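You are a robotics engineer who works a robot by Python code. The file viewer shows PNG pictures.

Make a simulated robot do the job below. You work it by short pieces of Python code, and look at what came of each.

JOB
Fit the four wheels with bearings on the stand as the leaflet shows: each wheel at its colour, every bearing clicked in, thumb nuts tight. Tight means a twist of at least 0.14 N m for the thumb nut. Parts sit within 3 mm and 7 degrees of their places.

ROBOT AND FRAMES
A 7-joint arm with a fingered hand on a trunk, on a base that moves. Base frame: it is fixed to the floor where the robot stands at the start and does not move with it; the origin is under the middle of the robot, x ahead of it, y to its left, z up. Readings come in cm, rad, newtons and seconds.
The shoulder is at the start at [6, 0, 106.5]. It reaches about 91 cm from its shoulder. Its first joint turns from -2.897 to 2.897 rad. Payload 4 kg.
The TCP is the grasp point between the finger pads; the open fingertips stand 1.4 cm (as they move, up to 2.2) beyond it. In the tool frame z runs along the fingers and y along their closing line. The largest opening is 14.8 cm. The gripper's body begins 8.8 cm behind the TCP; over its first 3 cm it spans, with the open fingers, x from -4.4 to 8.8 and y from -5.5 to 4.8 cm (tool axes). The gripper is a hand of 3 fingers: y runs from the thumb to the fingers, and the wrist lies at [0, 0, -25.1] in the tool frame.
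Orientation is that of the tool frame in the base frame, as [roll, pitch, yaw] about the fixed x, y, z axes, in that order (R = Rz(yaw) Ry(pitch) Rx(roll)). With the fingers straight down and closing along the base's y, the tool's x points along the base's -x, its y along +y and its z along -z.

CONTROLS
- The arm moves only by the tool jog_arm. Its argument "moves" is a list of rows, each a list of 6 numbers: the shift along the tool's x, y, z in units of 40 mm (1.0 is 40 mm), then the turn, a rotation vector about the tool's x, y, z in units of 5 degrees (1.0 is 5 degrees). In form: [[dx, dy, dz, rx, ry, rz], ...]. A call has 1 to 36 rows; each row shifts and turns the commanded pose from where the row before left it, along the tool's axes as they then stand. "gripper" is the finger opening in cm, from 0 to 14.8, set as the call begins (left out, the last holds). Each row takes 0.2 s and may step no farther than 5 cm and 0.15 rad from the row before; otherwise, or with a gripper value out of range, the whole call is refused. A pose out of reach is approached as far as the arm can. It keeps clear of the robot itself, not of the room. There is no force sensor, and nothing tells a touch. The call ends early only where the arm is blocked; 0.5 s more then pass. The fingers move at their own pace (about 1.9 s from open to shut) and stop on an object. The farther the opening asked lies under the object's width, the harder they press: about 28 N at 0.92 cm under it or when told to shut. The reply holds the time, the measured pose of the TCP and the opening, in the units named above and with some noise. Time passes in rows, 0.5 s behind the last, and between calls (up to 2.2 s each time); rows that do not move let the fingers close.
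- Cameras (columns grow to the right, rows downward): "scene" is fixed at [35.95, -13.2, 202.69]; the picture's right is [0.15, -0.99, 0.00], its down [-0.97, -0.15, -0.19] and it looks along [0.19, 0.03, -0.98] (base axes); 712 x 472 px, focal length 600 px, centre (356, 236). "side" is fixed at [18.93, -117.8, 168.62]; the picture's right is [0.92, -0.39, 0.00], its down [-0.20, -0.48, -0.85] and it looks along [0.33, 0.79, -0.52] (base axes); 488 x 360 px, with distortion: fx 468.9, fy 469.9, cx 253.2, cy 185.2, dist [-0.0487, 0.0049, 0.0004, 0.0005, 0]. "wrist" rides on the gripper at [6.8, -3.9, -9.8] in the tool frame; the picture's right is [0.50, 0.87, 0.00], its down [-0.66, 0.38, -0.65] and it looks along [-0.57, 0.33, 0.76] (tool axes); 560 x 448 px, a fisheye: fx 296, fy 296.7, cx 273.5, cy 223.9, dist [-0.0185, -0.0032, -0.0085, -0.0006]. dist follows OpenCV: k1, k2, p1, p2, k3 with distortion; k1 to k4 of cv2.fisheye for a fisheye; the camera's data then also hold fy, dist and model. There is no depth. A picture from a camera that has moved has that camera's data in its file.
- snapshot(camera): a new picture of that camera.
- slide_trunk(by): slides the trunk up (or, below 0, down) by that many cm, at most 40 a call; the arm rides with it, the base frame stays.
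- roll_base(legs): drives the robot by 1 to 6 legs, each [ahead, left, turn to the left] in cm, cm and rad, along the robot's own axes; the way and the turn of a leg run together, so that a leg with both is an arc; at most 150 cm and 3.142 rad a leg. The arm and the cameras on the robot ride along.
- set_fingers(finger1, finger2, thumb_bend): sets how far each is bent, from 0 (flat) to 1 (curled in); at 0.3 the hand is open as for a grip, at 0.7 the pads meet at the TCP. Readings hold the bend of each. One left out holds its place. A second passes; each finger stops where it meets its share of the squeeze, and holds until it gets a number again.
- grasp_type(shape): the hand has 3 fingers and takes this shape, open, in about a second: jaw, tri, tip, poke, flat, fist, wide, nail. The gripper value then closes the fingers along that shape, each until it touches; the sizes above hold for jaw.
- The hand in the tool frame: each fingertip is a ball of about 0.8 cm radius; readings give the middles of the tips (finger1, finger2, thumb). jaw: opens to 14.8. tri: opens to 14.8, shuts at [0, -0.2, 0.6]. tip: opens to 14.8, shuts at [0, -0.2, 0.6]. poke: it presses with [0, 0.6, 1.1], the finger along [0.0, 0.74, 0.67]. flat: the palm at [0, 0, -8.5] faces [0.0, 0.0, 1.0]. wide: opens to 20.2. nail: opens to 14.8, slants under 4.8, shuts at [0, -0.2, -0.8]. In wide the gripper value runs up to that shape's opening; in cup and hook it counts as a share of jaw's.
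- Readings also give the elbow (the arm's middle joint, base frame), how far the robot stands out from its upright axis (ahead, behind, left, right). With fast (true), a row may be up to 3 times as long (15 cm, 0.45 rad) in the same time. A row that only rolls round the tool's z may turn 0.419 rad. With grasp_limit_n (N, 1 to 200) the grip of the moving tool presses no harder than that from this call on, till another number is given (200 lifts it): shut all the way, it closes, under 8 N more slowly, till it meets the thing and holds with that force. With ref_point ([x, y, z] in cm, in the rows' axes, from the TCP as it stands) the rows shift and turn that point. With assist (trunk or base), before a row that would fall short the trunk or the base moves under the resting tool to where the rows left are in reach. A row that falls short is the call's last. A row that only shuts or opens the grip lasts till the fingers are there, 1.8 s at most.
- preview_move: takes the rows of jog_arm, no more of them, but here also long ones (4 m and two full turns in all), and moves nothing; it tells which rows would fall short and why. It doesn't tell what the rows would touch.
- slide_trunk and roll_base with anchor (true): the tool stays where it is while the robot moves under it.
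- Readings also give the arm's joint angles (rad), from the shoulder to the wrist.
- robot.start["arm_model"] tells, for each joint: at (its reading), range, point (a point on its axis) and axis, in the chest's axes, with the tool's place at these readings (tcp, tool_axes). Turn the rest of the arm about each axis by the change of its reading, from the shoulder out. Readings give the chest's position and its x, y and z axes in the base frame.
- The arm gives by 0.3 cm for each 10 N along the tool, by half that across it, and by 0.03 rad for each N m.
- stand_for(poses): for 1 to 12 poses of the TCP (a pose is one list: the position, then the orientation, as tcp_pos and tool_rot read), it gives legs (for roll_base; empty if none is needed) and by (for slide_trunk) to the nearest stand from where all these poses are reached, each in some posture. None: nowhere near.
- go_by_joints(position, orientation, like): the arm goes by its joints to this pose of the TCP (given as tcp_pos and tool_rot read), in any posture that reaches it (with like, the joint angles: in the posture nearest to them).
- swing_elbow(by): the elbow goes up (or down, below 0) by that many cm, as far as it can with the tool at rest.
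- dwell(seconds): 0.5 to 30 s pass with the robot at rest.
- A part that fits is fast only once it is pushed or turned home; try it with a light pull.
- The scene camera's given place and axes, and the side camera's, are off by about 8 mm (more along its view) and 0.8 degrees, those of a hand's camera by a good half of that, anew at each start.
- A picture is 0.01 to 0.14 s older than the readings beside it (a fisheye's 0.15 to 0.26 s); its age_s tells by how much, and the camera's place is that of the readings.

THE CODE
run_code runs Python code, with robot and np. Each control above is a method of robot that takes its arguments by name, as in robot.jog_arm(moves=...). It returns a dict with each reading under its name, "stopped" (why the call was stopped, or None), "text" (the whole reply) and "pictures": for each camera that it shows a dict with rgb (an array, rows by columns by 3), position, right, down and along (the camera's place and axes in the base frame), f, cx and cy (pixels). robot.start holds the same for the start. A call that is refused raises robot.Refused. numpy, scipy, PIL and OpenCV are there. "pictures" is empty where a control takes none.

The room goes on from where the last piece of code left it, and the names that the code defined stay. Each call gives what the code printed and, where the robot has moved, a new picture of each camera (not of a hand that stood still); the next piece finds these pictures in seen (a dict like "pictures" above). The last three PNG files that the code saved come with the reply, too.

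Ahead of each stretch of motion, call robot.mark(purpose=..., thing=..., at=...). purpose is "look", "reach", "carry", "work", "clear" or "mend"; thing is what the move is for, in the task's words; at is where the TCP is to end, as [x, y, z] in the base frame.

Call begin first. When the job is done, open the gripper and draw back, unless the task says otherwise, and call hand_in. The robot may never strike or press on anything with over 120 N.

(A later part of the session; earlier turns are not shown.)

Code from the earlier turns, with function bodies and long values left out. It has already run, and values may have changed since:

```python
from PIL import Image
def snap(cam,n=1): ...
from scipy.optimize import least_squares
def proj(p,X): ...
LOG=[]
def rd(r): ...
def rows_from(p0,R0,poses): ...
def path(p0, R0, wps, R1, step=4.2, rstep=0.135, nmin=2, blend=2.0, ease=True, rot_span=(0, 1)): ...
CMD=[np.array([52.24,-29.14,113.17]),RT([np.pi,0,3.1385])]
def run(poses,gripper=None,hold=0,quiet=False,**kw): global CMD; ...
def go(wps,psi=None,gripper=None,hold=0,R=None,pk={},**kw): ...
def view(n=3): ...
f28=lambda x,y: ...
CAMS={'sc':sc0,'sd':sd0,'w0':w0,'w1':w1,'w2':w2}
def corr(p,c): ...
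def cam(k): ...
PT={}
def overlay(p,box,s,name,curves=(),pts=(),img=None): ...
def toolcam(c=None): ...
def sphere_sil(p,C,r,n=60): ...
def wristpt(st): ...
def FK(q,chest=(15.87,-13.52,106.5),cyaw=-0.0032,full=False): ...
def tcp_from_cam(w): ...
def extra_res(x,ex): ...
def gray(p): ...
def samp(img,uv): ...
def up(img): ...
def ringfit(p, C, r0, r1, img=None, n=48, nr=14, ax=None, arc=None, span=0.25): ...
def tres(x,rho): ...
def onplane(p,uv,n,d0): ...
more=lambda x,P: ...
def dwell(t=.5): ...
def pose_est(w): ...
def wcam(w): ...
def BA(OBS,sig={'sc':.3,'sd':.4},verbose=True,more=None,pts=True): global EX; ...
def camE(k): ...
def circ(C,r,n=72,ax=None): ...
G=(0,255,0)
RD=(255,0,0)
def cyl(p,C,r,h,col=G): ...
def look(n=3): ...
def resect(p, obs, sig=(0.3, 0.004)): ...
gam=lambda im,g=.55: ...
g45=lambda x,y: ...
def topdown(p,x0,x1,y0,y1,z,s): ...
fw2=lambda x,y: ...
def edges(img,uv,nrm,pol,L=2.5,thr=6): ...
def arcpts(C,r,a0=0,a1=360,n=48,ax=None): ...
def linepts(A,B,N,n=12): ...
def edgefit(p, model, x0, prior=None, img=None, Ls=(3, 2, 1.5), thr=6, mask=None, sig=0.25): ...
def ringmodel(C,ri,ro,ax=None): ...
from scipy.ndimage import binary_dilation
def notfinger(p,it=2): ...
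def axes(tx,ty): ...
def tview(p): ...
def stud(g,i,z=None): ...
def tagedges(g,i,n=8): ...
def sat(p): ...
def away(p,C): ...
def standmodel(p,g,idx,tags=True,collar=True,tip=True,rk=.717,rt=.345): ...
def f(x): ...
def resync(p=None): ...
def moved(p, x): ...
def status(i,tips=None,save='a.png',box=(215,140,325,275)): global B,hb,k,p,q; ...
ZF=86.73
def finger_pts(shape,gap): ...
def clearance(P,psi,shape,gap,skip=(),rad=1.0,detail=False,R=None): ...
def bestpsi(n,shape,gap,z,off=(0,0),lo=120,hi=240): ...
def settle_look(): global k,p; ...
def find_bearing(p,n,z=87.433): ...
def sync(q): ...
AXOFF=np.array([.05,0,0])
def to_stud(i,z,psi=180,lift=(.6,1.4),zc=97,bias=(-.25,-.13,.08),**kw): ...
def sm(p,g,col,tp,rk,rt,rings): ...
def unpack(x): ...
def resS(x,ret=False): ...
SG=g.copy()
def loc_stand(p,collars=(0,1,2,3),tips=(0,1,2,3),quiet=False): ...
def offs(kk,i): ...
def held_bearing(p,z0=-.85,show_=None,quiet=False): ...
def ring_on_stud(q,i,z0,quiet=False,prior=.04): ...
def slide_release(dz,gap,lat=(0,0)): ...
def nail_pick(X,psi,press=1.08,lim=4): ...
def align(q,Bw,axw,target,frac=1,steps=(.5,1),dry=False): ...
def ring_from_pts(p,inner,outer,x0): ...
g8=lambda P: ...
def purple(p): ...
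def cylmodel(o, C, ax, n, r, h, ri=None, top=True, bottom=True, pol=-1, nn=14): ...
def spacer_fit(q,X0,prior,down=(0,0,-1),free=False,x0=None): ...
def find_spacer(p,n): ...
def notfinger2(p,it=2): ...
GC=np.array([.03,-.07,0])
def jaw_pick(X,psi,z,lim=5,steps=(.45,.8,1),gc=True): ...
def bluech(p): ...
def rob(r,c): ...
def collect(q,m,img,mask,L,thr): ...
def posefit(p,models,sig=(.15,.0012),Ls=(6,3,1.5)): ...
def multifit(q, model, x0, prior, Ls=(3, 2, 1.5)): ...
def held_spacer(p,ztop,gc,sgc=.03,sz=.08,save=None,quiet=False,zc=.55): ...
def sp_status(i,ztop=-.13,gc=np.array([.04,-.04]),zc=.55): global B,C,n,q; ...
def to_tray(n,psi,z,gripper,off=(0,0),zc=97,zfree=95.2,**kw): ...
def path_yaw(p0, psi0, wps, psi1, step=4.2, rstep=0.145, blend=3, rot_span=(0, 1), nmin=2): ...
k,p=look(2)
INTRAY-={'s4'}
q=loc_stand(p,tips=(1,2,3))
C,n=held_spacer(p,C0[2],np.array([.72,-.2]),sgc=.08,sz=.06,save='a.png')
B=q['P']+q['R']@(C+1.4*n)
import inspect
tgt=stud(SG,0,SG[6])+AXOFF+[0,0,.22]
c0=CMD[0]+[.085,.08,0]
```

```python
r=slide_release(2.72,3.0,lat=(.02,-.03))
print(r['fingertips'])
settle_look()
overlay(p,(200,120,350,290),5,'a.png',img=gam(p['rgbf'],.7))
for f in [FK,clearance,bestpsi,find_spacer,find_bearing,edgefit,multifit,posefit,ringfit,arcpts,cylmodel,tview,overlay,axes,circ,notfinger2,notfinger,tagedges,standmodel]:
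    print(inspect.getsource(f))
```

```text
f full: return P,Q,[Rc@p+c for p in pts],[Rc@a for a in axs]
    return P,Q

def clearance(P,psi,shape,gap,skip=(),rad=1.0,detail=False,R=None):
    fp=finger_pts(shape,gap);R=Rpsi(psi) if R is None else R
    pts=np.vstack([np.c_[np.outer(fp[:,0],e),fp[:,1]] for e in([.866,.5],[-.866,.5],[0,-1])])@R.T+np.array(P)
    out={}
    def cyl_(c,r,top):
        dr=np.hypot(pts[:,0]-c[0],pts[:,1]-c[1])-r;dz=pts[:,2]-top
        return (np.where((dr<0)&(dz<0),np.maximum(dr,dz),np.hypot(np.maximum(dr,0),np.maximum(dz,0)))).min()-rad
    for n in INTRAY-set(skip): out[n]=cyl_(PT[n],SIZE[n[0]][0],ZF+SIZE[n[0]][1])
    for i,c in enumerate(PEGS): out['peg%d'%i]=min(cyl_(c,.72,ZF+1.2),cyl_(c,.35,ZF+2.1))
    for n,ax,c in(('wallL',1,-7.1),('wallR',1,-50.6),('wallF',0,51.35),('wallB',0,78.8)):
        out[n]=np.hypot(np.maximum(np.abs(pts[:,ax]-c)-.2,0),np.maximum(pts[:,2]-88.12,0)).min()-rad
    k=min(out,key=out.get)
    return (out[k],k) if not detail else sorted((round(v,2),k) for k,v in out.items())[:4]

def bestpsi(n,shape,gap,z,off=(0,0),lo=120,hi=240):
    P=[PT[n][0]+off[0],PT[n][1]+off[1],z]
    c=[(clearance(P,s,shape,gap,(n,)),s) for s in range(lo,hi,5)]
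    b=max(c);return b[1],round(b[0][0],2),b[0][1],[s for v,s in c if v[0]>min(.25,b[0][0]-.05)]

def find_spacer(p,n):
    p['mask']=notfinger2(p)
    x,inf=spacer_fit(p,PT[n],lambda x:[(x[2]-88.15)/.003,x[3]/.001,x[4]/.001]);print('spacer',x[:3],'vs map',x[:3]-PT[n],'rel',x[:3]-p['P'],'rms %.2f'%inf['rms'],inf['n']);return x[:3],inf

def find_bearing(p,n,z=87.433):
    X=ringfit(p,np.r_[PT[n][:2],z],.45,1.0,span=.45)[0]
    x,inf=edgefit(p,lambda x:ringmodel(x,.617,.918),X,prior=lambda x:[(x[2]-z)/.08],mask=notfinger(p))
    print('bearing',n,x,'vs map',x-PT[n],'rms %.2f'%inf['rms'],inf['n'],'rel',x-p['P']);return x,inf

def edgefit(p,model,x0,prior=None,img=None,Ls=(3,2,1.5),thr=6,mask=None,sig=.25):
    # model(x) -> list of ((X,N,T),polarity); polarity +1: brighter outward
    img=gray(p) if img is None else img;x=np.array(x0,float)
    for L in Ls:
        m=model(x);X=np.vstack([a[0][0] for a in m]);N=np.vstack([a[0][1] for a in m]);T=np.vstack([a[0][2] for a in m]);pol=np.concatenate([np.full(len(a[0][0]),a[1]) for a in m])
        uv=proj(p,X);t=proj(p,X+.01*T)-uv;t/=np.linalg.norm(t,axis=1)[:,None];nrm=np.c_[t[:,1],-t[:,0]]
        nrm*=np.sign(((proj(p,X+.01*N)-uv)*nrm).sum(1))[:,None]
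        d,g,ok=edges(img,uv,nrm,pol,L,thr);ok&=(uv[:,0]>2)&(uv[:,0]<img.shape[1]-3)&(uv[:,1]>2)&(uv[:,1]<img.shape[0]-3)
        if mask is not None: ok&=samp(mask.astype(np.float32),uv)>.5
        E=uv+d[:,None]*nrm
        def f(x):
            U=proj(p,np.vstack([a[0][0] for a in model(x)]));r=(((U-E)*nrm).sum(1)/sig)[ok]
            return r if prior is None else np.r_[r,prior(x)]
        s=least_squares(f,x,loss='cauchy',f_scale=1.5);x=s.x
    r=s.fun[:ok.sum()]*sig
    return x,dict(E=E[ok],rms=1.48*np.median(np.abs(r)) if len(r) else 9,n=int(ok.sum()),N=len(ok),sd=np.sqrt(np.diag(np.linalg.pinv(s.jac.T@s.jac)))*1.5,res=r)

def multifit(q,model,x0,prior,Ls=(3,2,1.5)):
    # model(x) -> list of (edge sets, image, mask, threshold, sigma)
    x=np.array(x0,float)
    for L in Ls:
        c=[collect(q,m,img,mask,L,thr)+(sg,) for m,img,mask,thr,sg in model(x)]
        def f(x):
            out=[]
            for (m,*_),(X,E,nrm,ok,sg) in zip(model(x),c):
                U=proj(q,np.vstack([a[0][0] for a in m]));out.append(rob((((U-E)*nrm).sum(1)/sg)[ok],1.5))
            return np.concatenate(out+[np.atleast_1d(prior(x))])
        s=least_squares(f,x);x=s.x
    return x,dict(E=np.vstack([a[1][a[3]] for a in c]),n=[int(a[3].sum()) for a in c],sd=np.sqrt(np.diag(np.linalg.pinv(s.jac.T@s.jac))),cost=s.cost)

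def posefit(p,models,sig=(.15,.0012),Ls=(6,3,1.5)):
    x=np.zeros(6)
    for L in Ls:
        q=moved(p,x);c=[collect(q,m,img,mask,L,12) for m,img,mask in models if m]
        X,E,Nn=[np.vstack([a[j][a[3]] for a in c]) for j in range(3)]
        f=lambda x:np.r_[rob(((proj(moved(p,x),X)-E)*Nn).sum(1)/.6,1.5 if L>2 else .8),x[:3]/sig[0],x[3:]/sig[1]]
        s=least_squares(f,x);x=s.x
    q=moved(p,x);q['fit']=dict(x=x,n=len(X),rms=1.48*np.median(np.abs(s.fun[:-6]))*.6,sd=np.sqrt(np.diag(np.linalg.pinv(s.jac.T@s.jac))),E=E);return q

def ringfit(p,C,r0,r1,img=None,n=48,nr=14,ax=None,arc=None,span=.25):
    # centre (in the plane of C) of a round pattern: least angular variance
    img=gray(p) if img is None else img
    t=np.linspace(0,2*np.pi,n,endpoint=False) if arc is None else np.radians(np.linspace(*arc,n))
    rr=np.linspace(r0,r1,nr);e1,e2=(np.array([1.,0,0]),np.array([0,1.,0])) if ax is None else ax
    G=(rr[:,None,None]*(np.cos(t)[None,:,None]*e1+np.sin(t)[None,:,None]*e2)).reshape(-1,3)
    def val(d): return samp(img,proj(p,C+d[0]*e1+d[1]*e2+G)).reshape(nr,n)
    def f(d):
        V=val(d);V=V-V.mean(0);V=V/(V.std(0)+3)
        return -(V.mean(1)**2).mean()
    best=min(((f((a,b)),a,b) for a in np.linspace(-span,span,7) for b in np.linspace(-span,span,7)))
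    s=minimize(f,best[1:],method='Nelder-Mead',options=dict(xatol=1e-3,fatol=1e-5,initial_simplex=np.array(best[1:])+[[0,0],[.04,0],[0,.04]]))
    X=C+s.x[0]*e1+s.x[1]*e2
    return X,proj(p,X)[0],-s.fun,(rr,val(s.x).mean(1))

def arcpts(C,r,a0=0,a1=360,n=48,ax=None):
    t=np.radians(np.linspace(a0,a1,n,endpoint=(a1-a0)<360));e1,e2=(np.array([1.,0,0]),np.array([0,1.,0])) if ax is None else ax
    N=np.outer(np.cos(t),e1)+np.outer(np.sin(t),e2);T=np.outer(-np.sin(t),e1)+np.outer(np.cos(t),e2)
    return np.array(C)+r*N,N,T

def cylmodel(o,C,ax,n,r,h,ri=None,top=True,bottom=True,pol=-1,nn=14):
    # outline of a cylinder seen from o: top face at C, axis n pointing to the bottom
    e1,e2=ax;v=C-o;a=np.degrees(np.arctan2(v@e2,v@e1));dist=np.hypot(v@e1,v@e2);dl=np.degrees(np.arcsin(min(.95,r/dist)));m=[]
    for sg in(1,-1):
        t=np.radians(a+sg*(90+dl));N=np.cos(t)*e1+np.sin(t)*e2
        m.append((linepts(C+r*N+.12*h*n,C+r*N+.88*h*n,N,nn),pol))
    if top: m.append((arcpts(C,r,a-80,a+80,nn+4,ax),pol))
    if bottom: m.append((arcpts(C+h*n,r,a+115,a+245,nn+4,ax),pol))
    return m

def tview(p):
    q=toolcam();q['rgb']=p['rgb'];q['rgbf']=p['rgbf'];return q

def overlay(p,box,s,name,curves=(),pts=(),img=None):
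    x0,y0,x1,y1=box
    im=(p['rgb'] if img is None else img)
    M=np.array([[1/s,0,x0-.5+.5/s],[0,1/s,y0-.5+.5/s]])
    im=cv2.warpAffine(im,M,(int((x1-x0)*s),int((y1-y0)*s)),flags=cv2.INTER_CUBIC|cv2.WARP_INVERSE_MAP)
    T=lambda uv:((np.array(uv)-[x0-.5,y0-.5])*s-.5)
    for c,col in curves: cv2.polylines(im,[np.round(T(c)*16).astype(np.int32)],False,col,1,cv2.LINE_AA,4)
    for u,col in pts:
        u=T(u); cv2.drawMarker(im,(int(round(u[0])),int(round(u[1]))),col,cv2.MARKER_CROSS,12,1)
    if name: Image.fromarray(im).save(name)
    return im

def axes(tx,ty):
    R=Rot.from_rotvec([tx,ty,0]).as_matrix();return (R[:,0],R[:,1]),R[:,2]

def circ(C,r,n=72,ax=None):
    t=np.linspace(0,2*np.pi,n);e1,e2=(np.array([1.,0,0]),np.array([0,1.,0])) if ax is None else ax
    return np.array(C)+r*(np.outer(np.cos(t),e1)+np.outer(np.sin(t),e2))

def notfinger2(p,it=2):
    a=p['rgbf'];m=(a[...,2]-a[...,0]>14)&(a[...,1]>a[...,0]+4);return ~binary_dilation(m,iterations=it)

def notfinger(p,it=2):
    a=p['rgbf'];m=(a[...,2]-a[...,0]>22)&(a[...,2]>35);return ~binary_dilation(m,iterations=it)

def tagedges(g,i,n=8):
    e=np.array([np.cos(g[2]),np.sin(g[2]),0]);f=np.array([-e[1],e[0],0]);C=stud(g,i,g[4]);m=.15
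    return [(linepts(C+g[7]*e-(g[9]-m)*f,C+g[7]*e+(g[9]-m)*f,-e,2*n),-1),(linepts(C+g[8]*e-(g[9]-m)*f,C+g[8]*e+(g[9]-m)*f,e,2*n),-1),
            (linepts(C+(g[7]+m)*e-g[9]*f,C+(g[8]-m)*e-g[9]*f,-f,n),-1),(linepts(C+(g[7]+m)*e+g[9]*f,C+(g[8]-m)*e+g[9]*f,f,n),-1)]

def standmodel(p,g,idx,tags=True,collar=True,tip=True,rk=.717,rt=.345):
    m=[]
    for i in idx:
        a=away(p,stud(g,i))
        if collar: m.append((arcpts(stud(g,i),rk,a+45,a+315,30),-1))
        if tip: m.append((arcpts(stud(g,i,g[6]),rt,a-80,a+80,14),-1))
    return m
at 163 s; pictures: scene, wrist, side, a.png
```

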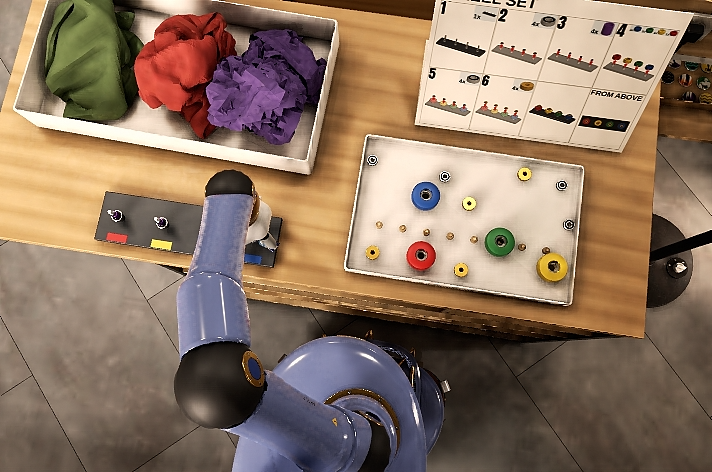

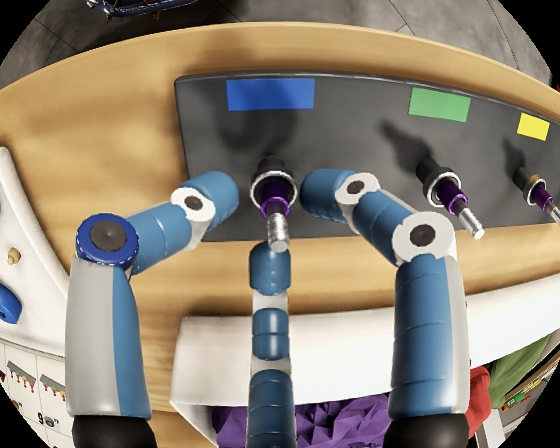

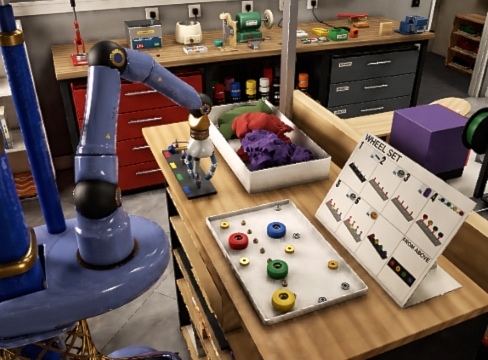

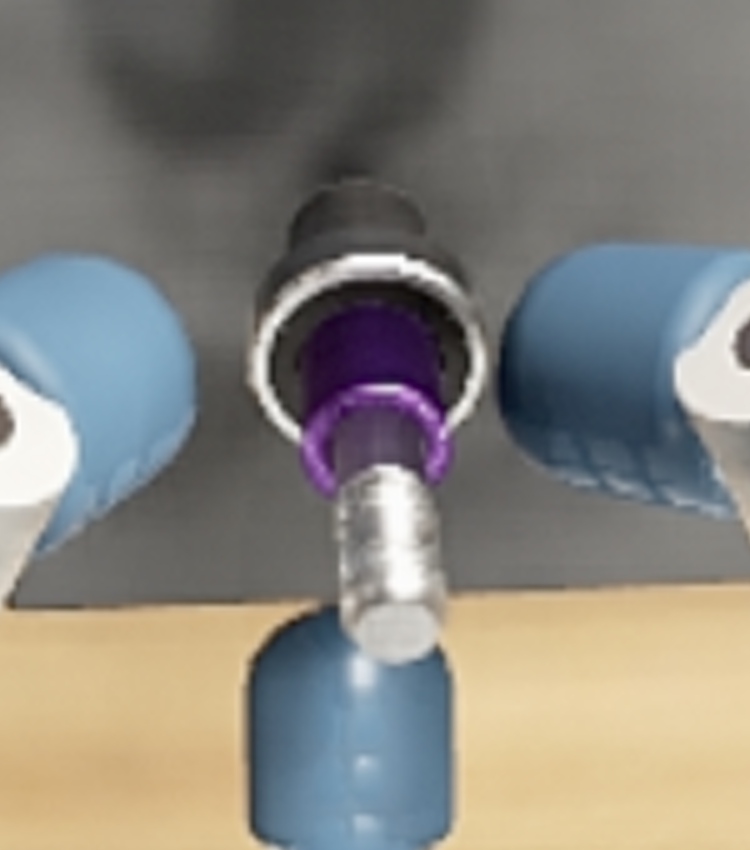

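```python
T=sorted([(d['shape'],d['finger_gap'],d['bend'][2],round(np.mean([np.hypot(t[0],t[1]) for t in d['fingertips']]),2),round(np.mean([t[2] for t in d['fingertips']]),2)) for d in LOG if 'fingertips' in d and 'shape' in d])
last=None
for t in T:
    if last is None or t[0]!=last[0] or t[1]-last[1]>.25: print(t);last=t
print([ (k_,np.round(cam(k_)['P'],1).tolist()) for k_ in CAMS if k_.startswith('w') and 'P' in cam(k_) and cam(k_)['P'][1]<0])
```

```text
('fingers', 0.88, 0.68, np.float64(1.54), np.float64(0.61))
('jaw', 0.0, 0.7, np.float64(0.75), np.float64(0.66))
('jaw', 0.3, 0.7, np.float64(0.87), np.float64(0.54))
('jaw', 0.75, 0.68, np.float64(1.16), np.float64(0.54))
('jaw', 1.04, 0.67, np.float64(1.16), np.float64(0.57))
('jaw', 1.52, 0.66, np.float64(1.56), np.float64(0.63))
('jaw', 1.89, 0.65, np.float64(1.72), np.float64(0.55))
('jaw', 2.97, 0.62, np.float64(2.35), np.float64(0.59))
('jaw', 3.26, 0.61, np.float64(2.51), np.float64(0.61))
('jaw', 3.9, 0.58, np.float64(2.63), np.float64(0.54))
('jaw', 14.02, 0.32, np.float64(8.07), np.float64(0.57))
('jaw', 14.79, 0.3, np.float64(8.19), np.float64(0.6))
('nail', 1.62, 0.59, np.float64(1.58), np.float64(-0.79))
('nail', 1.9, 0.58, np.float64(1.57), np.float64(-0.93))
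('nail', 2.34, 0.58, np.float64(1.86), np.float64(-0.82))
('nail', 2.73, 0.55, np.float64(2.16), np.float64(-0.84))
('nail', 3.0, 0.54, np.float64(2.35), np.float64(-0.84))
('nail', 3.27, 0.54, np.float64(2.45), np.float64(-0.77))
[('w0', [36.5, -15.5, 113.2]), ('w1', [52.2, -29.1, 113.2]), ('w2', [72.2, -24.8, 96.0]), ('w3', [73.0, -23.7, 90.4]), ('w4', [70.5, -36.4, 90.2]), ('w5', [70.5, -36.5, 88.0]), ('w6', [70.5, -36.5, 88.0]), ('w7', [70.5, -36.5, 88.1]), ('w8', [70.6, -36.4, 91.8]), ('w9', [70.6, -36.3, 88.0]), ('w10', [70.2, -36.4, 90.4]), ('w11', [70.1, -36.6, 86.4]), ('w12', [70.2, -36.6, 86.3]), ('w18', [71.2, -40.8, 89.5]), ('w23', [65.4, -45.0, 89.6]), ('w28', [67.5, -10.8, 89.6]), ('w29', [67.3, -10.2, 86.3]), ('w34', [73.9, -28.1, 91.2]), ('w35', [74.3, -28.1, 88.0]), ('w39', [72.6, -19.7, 91.3]), ('w40', [72.7, -19.6, 88.2]), ('w45', [76.5, -35.6, 91.2]), ('w46', [76.6, -35.4, 88.1]), ('w50', [51.7, -34.5, 91.4]), ('w51', [51.9, -34.4, 88.1]), ('w52', [51.9, -34.4, 88.2]), ('w53', [51.9, -34.4, 91.3])]
at 163 s; pictures: none, as the robot has not moved
```

```python
ims=[]
for k_,n_ in(('w39','wb'),('w2','wb'),('w23','wy'),('w23','wg'),('w50','wg'),('w53','wr')):
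    c=cam(k_);u=proj(c,PT[n_]-[0,0,1])[0];print(k_,n_,u)
    h=60
    ims.append(overlay(c,(int(u[0])-h,int(u[1])-h,int(u[0])+h,int(u[1])+h),4,None,img=gam(c['rgbf'],.7)))
Image.fromarray(np.vstack([np.hstack(ims[:3]),np.hstack(ims[3:])])).save('a.png')
```

```text
w39 wb [263.223  99.227]
w2 wb [355.902 112.033]
w23 wy [208.21   37.769]
w23 wg [469.505 115.735]
w50 wg [302.236  -9.44 ]
w53 wr [ 33.962 137.248]
at 163 s; pictures: a.png
```

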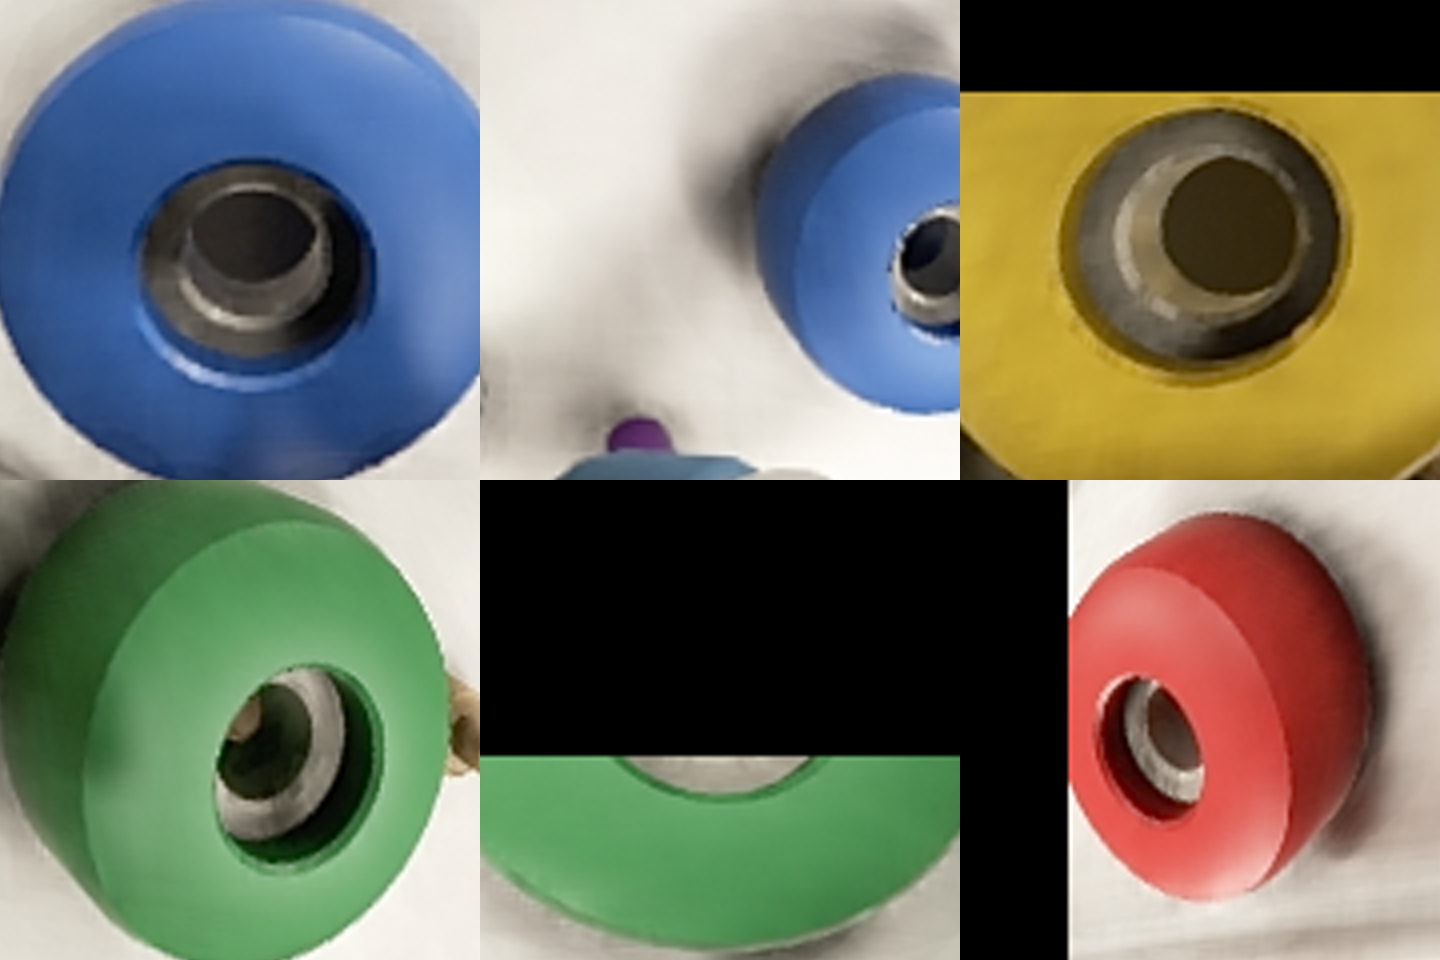

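```python
s=snap('scene')
print(type(s), s.keys() if isinstance(s,dict) else None)
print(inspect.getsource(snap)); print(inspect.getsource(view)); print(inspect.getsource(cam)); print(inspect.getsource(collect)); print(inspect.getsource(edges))
```

```text
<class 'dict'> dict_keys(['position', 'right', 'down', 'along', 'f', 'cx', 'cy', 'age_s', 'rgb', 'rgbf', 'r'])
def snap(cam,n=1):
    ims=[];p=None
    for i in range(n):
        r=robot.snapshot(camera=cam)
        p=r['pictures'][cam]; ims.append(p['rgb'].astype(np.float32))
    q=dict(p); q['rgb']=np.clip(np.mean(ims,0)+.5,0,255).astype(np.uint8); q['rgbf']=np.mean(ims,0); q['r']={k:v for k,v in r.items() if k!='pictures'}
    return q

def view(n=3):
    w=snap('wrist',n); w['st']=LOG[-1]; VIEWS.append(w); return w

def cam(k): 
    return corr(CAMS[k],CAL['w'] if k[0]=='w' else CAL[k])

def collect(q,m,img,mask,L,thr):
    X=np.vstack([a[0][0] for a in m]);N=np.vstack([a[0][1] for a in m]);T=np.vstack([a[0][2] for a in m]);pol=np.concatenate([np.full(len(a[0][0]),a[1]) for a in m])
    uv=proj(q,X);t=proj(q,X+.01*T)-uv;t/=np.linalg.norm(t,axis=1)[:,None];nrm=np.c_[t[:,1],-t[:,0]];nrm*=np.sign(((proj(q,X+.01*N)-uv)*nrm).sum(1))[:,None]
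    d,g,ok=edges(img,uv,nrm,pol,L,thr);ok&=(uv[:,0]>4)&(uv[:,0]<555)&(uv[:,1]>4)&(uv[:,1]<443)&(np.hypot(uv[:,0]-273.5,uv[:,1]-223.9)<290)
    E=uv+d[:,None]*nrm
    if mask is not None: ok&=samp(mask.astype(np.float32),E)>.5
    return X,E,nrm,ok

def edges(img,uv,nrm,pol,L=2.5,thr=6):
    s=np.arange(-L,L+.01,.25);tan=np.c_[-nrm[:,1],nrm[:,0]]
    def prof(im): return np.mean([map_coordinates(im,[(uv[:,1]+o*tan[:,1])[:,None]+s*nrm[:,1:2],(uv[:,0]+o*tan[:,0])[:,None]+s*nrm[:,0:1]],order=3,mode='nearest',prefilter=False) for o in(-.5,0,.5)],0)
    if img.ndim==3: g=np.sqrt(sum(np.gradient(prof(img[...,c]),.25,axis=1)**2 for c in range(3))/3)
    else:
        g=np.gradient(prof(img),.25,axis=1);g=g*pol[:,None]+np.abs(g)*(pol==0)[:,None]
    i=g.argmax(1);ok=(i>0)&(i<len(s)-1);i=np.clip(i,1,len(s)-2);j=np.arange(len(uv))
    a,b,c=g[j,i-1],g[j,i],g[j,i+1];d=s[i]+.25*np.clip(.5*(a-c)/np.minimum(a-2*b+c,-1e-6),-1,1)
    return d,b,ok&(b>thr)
at 163 s; pictures: none, as the robot has not moved
```

```python
s=snap('scene',6)
overlay(s,(412,0,700,155),5,'b.png')
# wheel model: top centre C, axis n (down). dims: recess edge rr, hub ledge depth dl, bore rb, hub length hl, flat radius rf, equator radius re, height H
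def wheel_sil(o,C,ax,n,rf,re,H,nn=40):
    # silhouette of a barrel (parabolic profile)
    e1,e2=ax;X=[];N=[];T=[]
    for h in np.linspace(.06,.94,nn//2)*H:
        u=2*h/H-1;r=re-(re-rf)*u*u;dr=-(re-rf)*2*u*2/H
        v=C+h*n-o;a,b,c=v@e1,v@e2,v@n
        # (v+r e).(e-dr n)=0
        m=np.hypot(a,b);cs=(dr*c-r)/m
        if abs(cs)<1:
            for sg in(1,-1):
                t=np.arctan2(b,a)+sg*np.arccos(cs);e=np.cos(t)*e1+np.sin(t)*e2;nn_=e-dr*n;nn_/=np.linalg.norm(nn_)
                P_=C+h*n+r*e;X.append(P_);N.append(nn_);T.append(np.cross(nn_,(P_-o)/np.linalg.norm(P_-o)))
    return np.array(X),np.array(N),np.array(T)
AXW=(np.array([1.,0,0]),np.array([0,1.,0]));DN=np.array([0,0,-1.])
def wheel_draw(c,C,ax,n,D):
    cv=[(proj(c,circ(C,D['rr'],ax=ax)),RD),(proj(c,circ(C,D['rf'],ax=ax)),RD),(proj(c,circ(C+D['dl']*n,D['rb'],ax=ax)),G),(proj(c,circ(C+D['dl']*n,1.1,ax=ax)),(255,255,0)),(proj(c,circ(C+(D['H']-D['dl'])*n,D['rb'],ax=ax)),(0,255,255))]
    S=wheel_sil(c['position'],C,ax,n,D['rf'],D['re'],D['H'])[0]
    return cv,[(u,(255,0,255)) for u in (proj(c,S) if len(S) else [])]
WD=dict(rr=1.17,rf=2.4,re=2.8,dl=.7,rb=.72,H=2.8)
ims=[]
for k_,n_ in(('w39','wb'),('w2','wb'),('w23','wy'),('w23','wg'),('w28','wb'),('w53','wr')):
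    c=cam(k_);u=proj(c,PT[n_]-[0,0,1])[0];h=80
    C_=np.r_[PT[n_][:2],ZF+WD['H']]
    cv,pts=wheel_draw(c,C_,AXW,DN,WD)
    ims.append(overlay(c,(int(u[0])-h,int(u[1])-h,int(u[0])+h,int(u[1])+h),3,None,img=gam(c['rgbf'],.7),curves=cv,pts=pts))
Image.fromarray(np.vstack([np.hstack(ims[:3]),np.hstack(ims[3:])])).save('a.png')
```

```text
at 163 s; pictures: b.png, a.png
```

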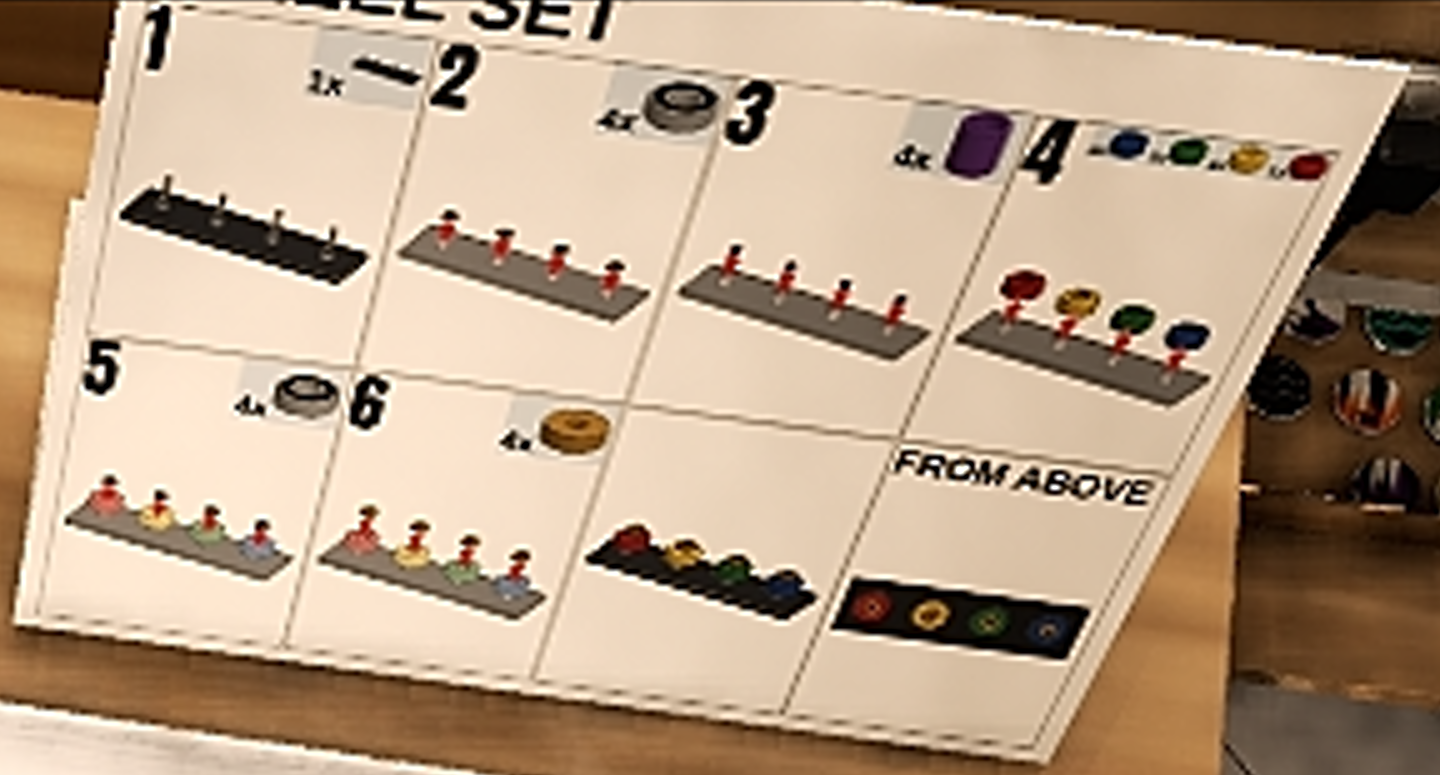

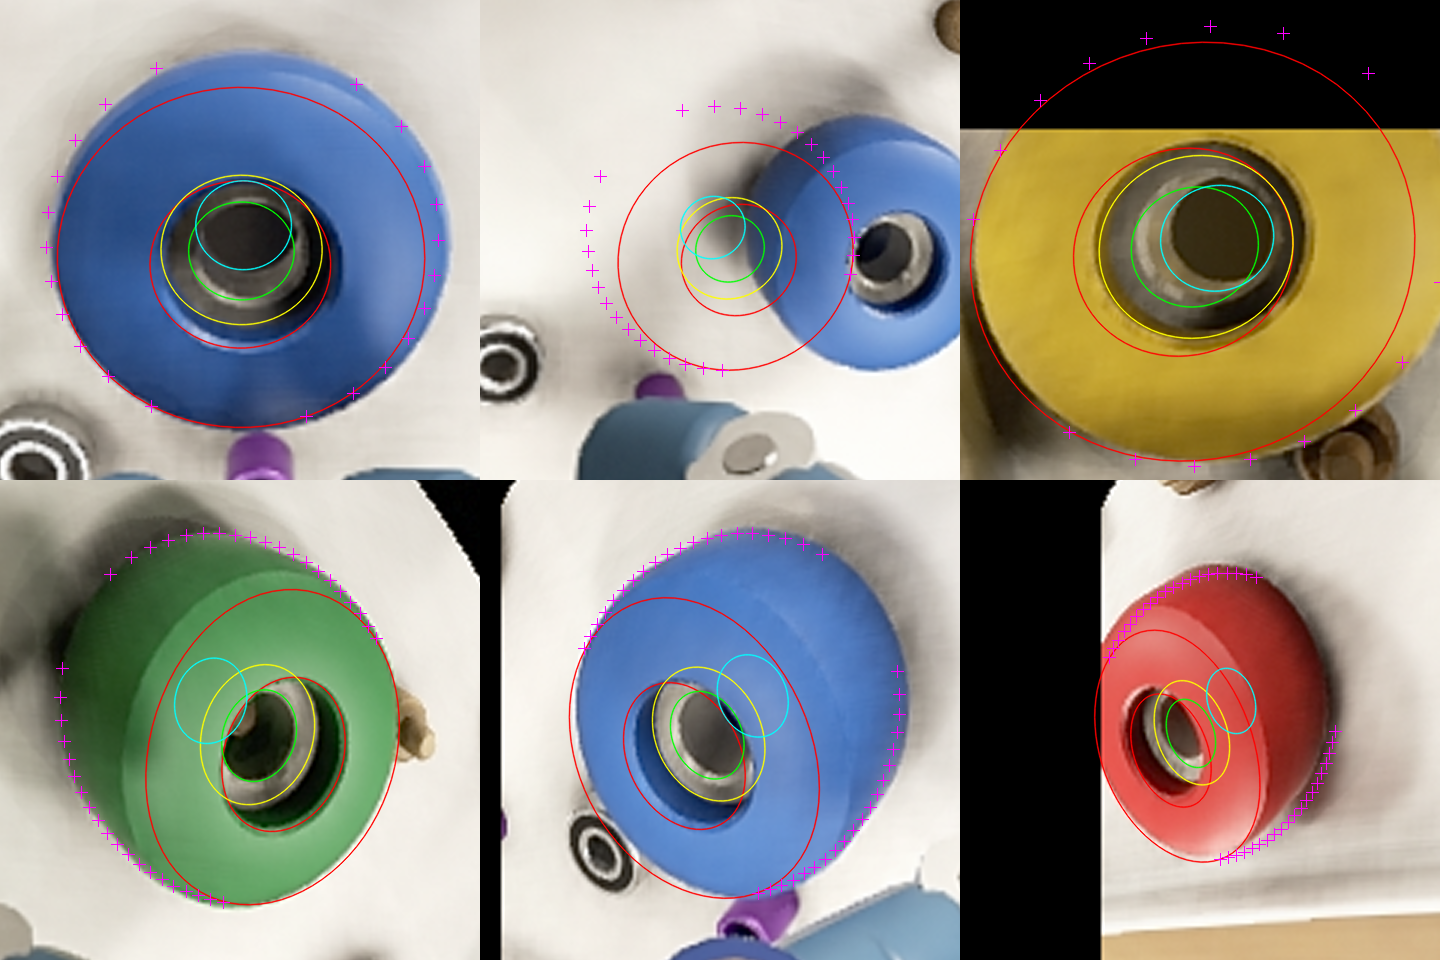

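```python
_fp_old=finger_pts
def finger_pts(shape,gap):
    if shape=='jaw' and gap>4.5:
        rt=gap/2+.8
        J=np.array([(rt,.6),(rt+1.2,-1.5),(rt+2.0,-4.6),(3.8,-9)])
        return np.vstack([np.linspace(J[i],J[i+1],8) for i in range(3)])
    return _fp_old(shape,gap)
for n_ in('wb','wr','wg','wy'):
    print(n_,[(s_,round(clearance([*PT[n_][:2],88.75],s_,'jaw',6.8,(n_,),rad=.85)[0],2),clearance([*PT[n_][:2],88.75],s_,'jaw',6.8,(n_,),rad=.85)[1]) for s_ in range(120,241,10)])
```

```text
wb [(120, np.float64(0.84), 'b3'), (130, np.float64(0.32), 'b3'), (140, np.float64(0.05), 'b3'), (150, np.float64(0.06), 'b3'), (160, np.float64(0.36), 'b3'), (170, np.float64(0.9), 'b3'), (180, np.float64(1.56), 'b3'), (190, np.float64(2.26), 'b3'), (200, np.float64(2.04), 'n3'), (210, np.float64(1.88), 'peg1'), (220, np.float64(1.9), 'peg1'), (230, np.float64(1.49), 'b3'), (240, np.float64(0.84), 'b3')]
wr [(120, np.float64(-0.44), 'wallF'), (130, np.float64(-0.4), 'wallF'), (140, np.float64(-0.25), 'wallF'), (150, np.float64(0.04), 'wallF'), (160, np.float64(-0.3), 'peg2'), (170, np.float64(-0.82), 'peg2'), (180, np.float64(-0.65), 'peg2'), (190, np.float64(-0.16), 'peg2'), (200, np.float64(0.44), 'wallF'), (210, np.float64(0.04), 'wallF'), (220, np.float64(-0.25), 'wallF'), (230, np.float64(-0.4), 'wallF'), (240, np.float64(-0.44), 'wallF')]
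wg [(120, np.float64(0.78), 'peg6'), (130, np.float64(0.26), 'peg4'), (140, np.float64(-0.39), 'peg4'), (150, np.float64(-0.84), 'peg4'), (160, np.float64(-0.51), 'peg4'), (170, np.float64(0.09), 'peg4'), (180, np.float64(0.58), 'peg6'), (190, np.float64(-0.13), 'peg6'), (200, np.float64(-0.63), 'peg6'), (210, np.float64(-1.09), 'peg6'), (220, np.float64(-0.58), 'peg6'), (230, np.float64(0.06), 'peg6'), (240, np.float64(0.78), 'peg6')]
wy [(120, np.float64(-0.43), 'wallR'), (130, np.float64(-0.07), 'wallR'), (140, np.float64(0.44), 'wallR'), (150, np.float64(1.04), 'wallR'), (160, np.float64(0.44), 'wallR'), (170, np.float64(-0.07), 'wallR'), (180, np.float64(-0.43), 'wallR'), (190, np.float64(-0.74), 'wallR'), (200, np.float64(-0.82), 'wallR'), (210, np.float64(-0.82), 'wallR'), (220, np.float64(-0.82), 'wallR'), (230, np.float64(-0.74), 'wallR'), (240, np.float64(-0.43), 'wallR')]
at 163 s; pictures: none, as the robot has not moved
```

```python
INTRAY-={'s1','s2','s3','s4'}
robot.mark(purpose='reach',thing='blue wheel',at=[68.15,-20.45,88.75])
r=to_tray('wb',180,91.6,7.0,off=(.2,.0))
settle_look()
C_=np.r_[PT['wb'][:2],ZF+WD['H']];cv,pts=wheel_draw(p,C_,AXW,DN,WD)
u=proj(p,C_-[0,0,1])[0].astype(int)
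overlay(p,(u[0]-90,u[1]-80,u[0]+90,u[1]+80),6,'a.png',img=gam(p['rgbf'],.7),curves=cv,pts=pts);print(p['P'])
```

```text
t 166.1 stop None tcp [68.29, -20.66, 91.52] err [-0.06 -0.16 -0.08] rerr [ 0.002  0.    -0.005] gap 6.89 psi 180 q7 -1.616
[ 68.312 -20.644  91.475]
at 167 s; pictures: scene, wrist, side, a.png
```

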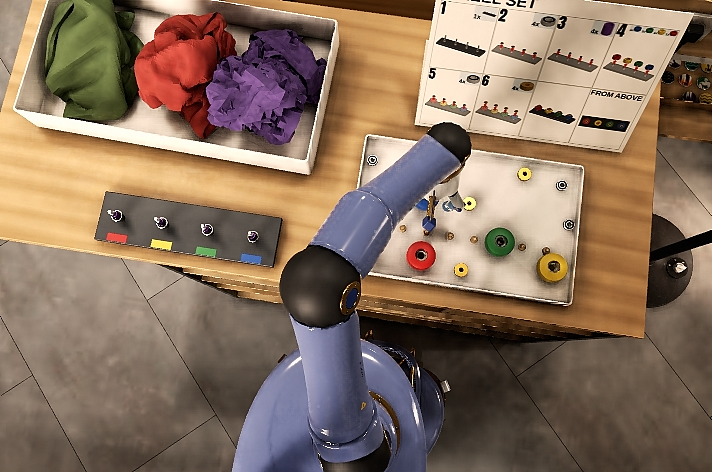

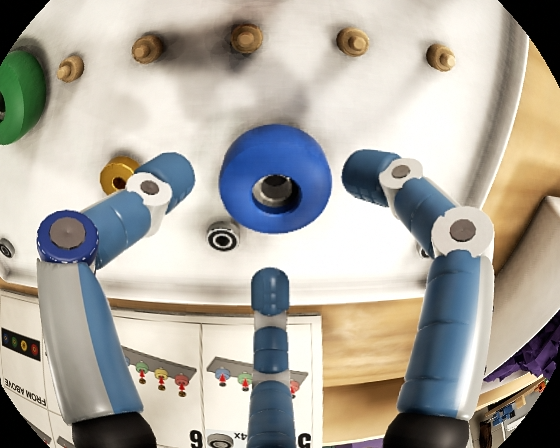

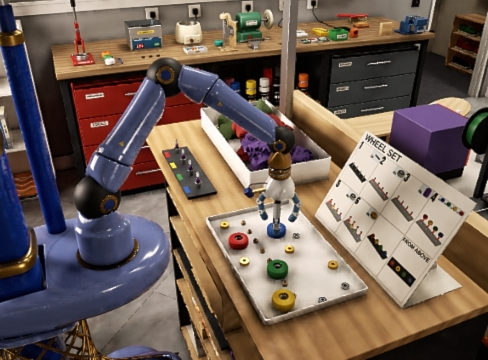

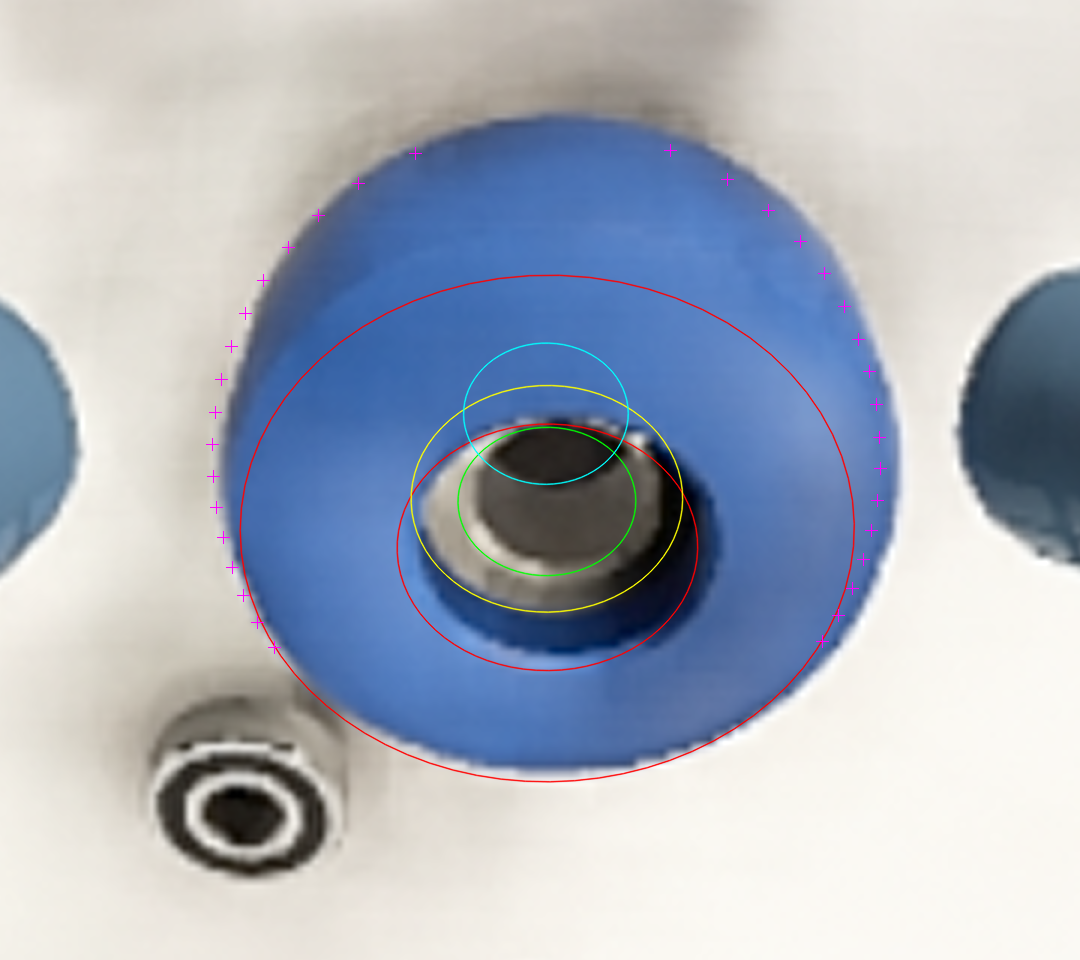

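```python
def wprofile(D,m=25):
    H=D['H'];hs=np.linspace(D['hc'],H-D['hc'],m);u=(hs-H/2)/(H/2-D['hc'])
    side=np.c_[D['re']-(D['re']-D['rc'])*u*u,hs]
    t=np.linspace(0,1,8)[:-1];top=np.c_[D['rr']+(D['rc']-D['rr'])*t,D['hc']*t**D.get('pw',2)]
    return np.vstack([top,side,np.c_[top[::-1,0],H-top[::-1,1]]])
def wsil(o,C,ax,n,D,nn=72):
    pr=wprofile(D);t=np.linspace(0,2*np.pi,nn,endpoint=False);E=np.outer(np.cos(t),ax[0])+np.outer(np.sin(t),ax[1])
    oe=E@(o-C);on=(o-C)@n
    an=np.arctan2(pr[None,:,0]-oe[:,None],pr[None,:,1]-on);j=an.argmax(1);a=an[np.arange(nn),j]
    X=C+pr[j,0,None]*E+pr[j,1,None]*n;N=np.cos(a)[:,None]*E-np.sin(a)[:,None]*n
    V=X-o;V/=np.linalg.norm(V,axis=1)[:,None]
    return X,N,np.cross(N,V)
def azim(o,C,ax):
    v=C-o;return np.degrees(np.arctan2(v@ax[1],v@ax[0]))
def wheel_edges(o,C,ax,n,D):
    a=azim(o,C,ax)
    return dict(sil=[(wsil(o,C,ax,n,D),0)],rim=[(arcpts(C+D['hr']*n,D['rr'],n=40,ax=ax),0)],
      hub=[(arcpts(C+D['dl']*n,D['rb'],a-100,a+100,20,ax),1)],ledge=[(arcpts(C+D['dl']*n,D['rl'],a-60,a+60,12,ax),0)],
      low=[(arcpts(C+(D['H']-D['dl'])*n,D['rb'],a-40,a+40,8,ax),0)],crease=[(arcpts(C+D['hc']*n,D['rc'],a+110,a+250,20,ax),0)])
def wheel_draw(c,C,ax,n,D):
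    e=wheel_edges(c['position'],C,ax,n,D)
    return [(proj(c,e[k_][0][0][0]),col) for k_,col in(('sil',(255,0,255)),('rim',RD),('hub',G),('ledge',(255,255,0)),('low',(0,255,255)),('crease',RD))]
WD=dict(rr=1.15,hr=0.03,rc=2.6,hc=.35,re=2.8,dl=.7,rb=.72,rl=1.11,H=2.8)
VW=[(k,'wb'),('w39','wb'),('w28','wb'),('w23','wg'),('w53','wr')]
CW=[cam(a) for a,b in VW]
def fit_pos(c,X0,D,Ls=(8,5,3)):
    return edgefit(c,lambda x:wheel_edges(c['position'],np.r_[x,ZF+D['H']],AXW,DN,D)['sil'],X0[:2],img=c['rgbf'],Ls=Ls,thr=10)
X0=[fit_pos(c,PT[b],WD)[0] for c,(a,b) in zip(CW,VW)];print(X0)
keys=['rr','rc','hc','re','dl','rb','rl','H']
x=np.r_[[WD[k_] for k_ in keys],np.concatenate([np.r_[X,ZF] for X in X0])];x00=x.copy()
def unpack(x):
    D=dict(WD);D.update(zip(keys,x[:len(keys)]));return D,x[len(keys):].reshape(-1,3)
parts=[('sil',10,.4),('rim',4,.5),('hub',6,.4),('ledge',6,.5),('crease',1.5,.6)]
for L in(3,2,1.5):
    D,Xs=unpack(x);col=[]
    for c,X in zip(CW,Xs):
        e=wheel_edges(c['position'],X+[0,0,D['H']],AXW,DN,D)
        col.append([collect(c,e[nm],gray(c) if nm=='hub' else c['rgbf'],None,L,thr) for nm,thr,sg in parts])
    def f(x):
        D,Xs=unpack(x);out=[]
        for c,X,cl in zip(CW,Xs,col):
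            e=wheel_edges(c['position'],X+[0,0,D['H']],AXW,DN,D)
            for (nm,thr,sg),(X_,E,nr,ok) in zip(parts,cl): out.append(rob((((proj(c,e[nm][0][0][0])-E)*nr).sum(1)/sg)[ok],1.5))
            out.append([(X[2]-ZF)/.05])
        out.append((x[:len(keys)]-x00[:len(keys)])/.2)
        return np.concatenate(out)
    s=least_squares(f,x,diff_step=1e-5);x=s.x
D,Xs=unpack(x);print({k_:round(v,3) for k_,v in D.items()},Xs)
ims=[]
for c,X in zip(CW,Xs):
    u=proj(c,X+[0,0,1.8])[0];h=80
    ims.append(overlay(c,(int(u[0])-h,int(u[1])-h,int(u[0])+h,int(u[1])+h),3,None,img=gam(c['rgbf'],.7),curves=wheel_draw(c,X+[0,0,D['H']],AXW,DN,D)))
ims.append(ims[0]*0)
Image.fromarray(np.vstack([np.hstack(ims[:3]),np.hstack(ims[3:])])).save('a.png')
```

```text
[array([ 68.079, -20.373]), array([ 68.188, -20.38 ]), array([ 68.082, -20.381]), array([ 61.064, -35.747]), array([ 56.336, -20.995])]
{'rr': np.float64(1.128), 'hr': 0.03, 'rc': np.float64(2.645), 'hc': np.float64(0.245), 're': np.float64(2.829), 'dl': np.float64(0.694), 'rb': np.float64(0.698), 'rl': np.float64(1.189), 'H': np.float64(2.662)} [[ 68.137 -20.389  86.761]
 [ 68.192 -20.384  86.678]
 [ 68.157 -20.436  86.737]
 [ 61.076 -35.748  86.726]
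 [ 56.317 -20.885  86.759]]
at 167 s; pictures: a.png
```

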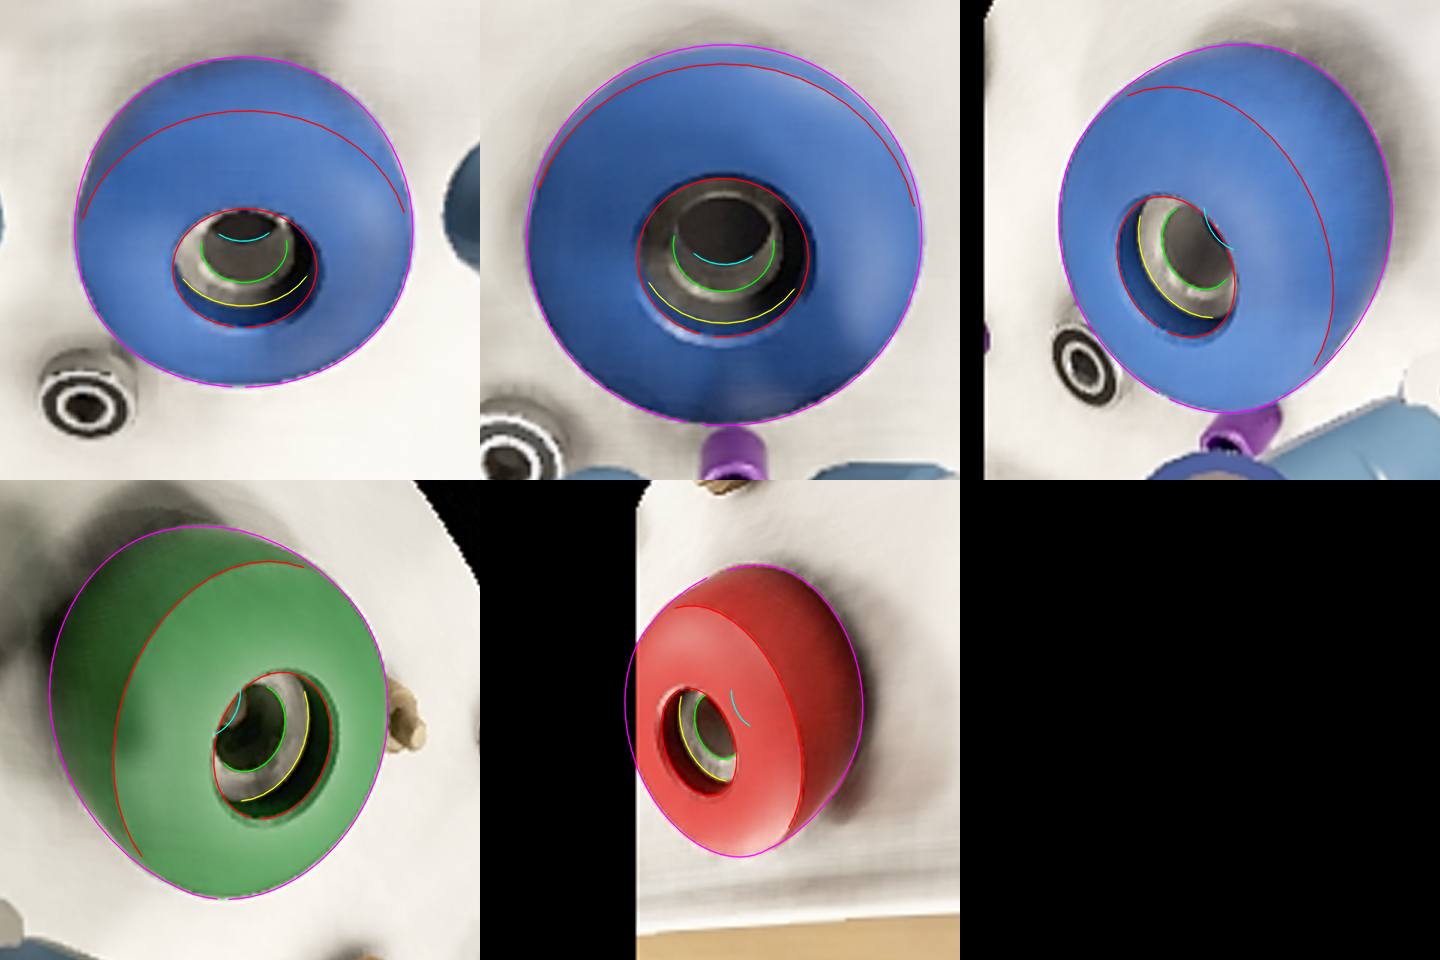

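```python
WD={k_:float(v) for k_,v in D.items()}
print(GC)
Xw=Xs[0]
CMD[0]=(CMD[0]+p['P'])/2
r=jaw_pick(Xw,180,88.7,lim=15,steps=(.35,.75,1))
k,p=look()
def wheel_pose(c,x0,prior,D=None,mask=None,Ls=(4,3,2,1.5),use=('sil','rim','hub','crease'),silmask=None):
    D=D or WD;pp={'sil':(10,.4),'rim':(4,.5),'hub':(6,.5),'ledge':(6,.5),'crease':(1.5,.7)}
    def model(x):
        ax,n=axes(x[3],x[4]);n=n*sgn;e=wheel_edges(c['position'],x[:3],ax,n,D)
        return [(e[nm],gray(c) if nm=='hub' else c['rgbf'],(silmask if nm=='sil' and silmask is not None else mask),*pp[nm]) for nm in use]
    sgn=1 if c['along'][2]>0 else -1
    return multifit(c,model,x0,prior,Ls=Ls)
def fingermask(p,it=2):
    a=p['rgbf'];m=(a[...,2]-a[...,0]>14)&(a[...,1]-a[...,0]>.5*(a[...,2]-a[...,0]))&(a[...,2]>=a[...,1]-2)
    from scipy.ndimage import binary_opening
    return ~binary_dilation(binary_opening(m,iterations=1),iterations=it)
def held_wheel(p,x0=(0.03,-.07,-.75,0,0),save='a.png'):
    q=tview(p);m=fingermask(p);x0=np.array(x0,float)
    x,inf=wheel_pose(q,x0,lambda x:np.r_[(x[:3]-x0[:3])/.3,x[3:5]/.1],mask=m,Ls=(8,5,3,2,1.5))
    ax,n=axes(x[3],x[4]);print('wheel top',x[:3],'tilt',x[3:5],'sd',inf['sd'],inf['n'])
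    if save: overlay(q,(195,120,355,280),6,save,img=gam(p['rgbf'],.7),curves=wheel_draw(q,x[:3],ax,n,WD),pts=[(e,(255,255,255)) for e in inf['E']])
    return x,n
hw,n=held_wheel(p)
```

```text
[ 0.03 -0.07  0.  ]
t 167.6 stop None tcp [67.95, -20.45, 88.74] err [-0.248 -0.107  0.04 ] rerr [-0.001 -0.001 -0.005] gap 6.89 psi 180 q7 -1.634
t 169.1 stop None tcp [67.95, -20.44, 88.69] err [-0.248 -0.097 -0.01 ] rerr [-0.001 -0.001 -0.005] gap 4.9 psi 180 q7 -1.634
gap 4.88 [[2.86, 1.55, 0.61], [-2.91, 1.7, 0.61], [0.07, -3.14, 0.56]]
wheel top [-0.077 -0.021 -0.743] tilt [-0.005  0.007] sd [0.007 0.005 0.009 0.003 0.003] [57, 36, 13, 17]
at 170 s; pictures: scene, wrist, side, a.png
```

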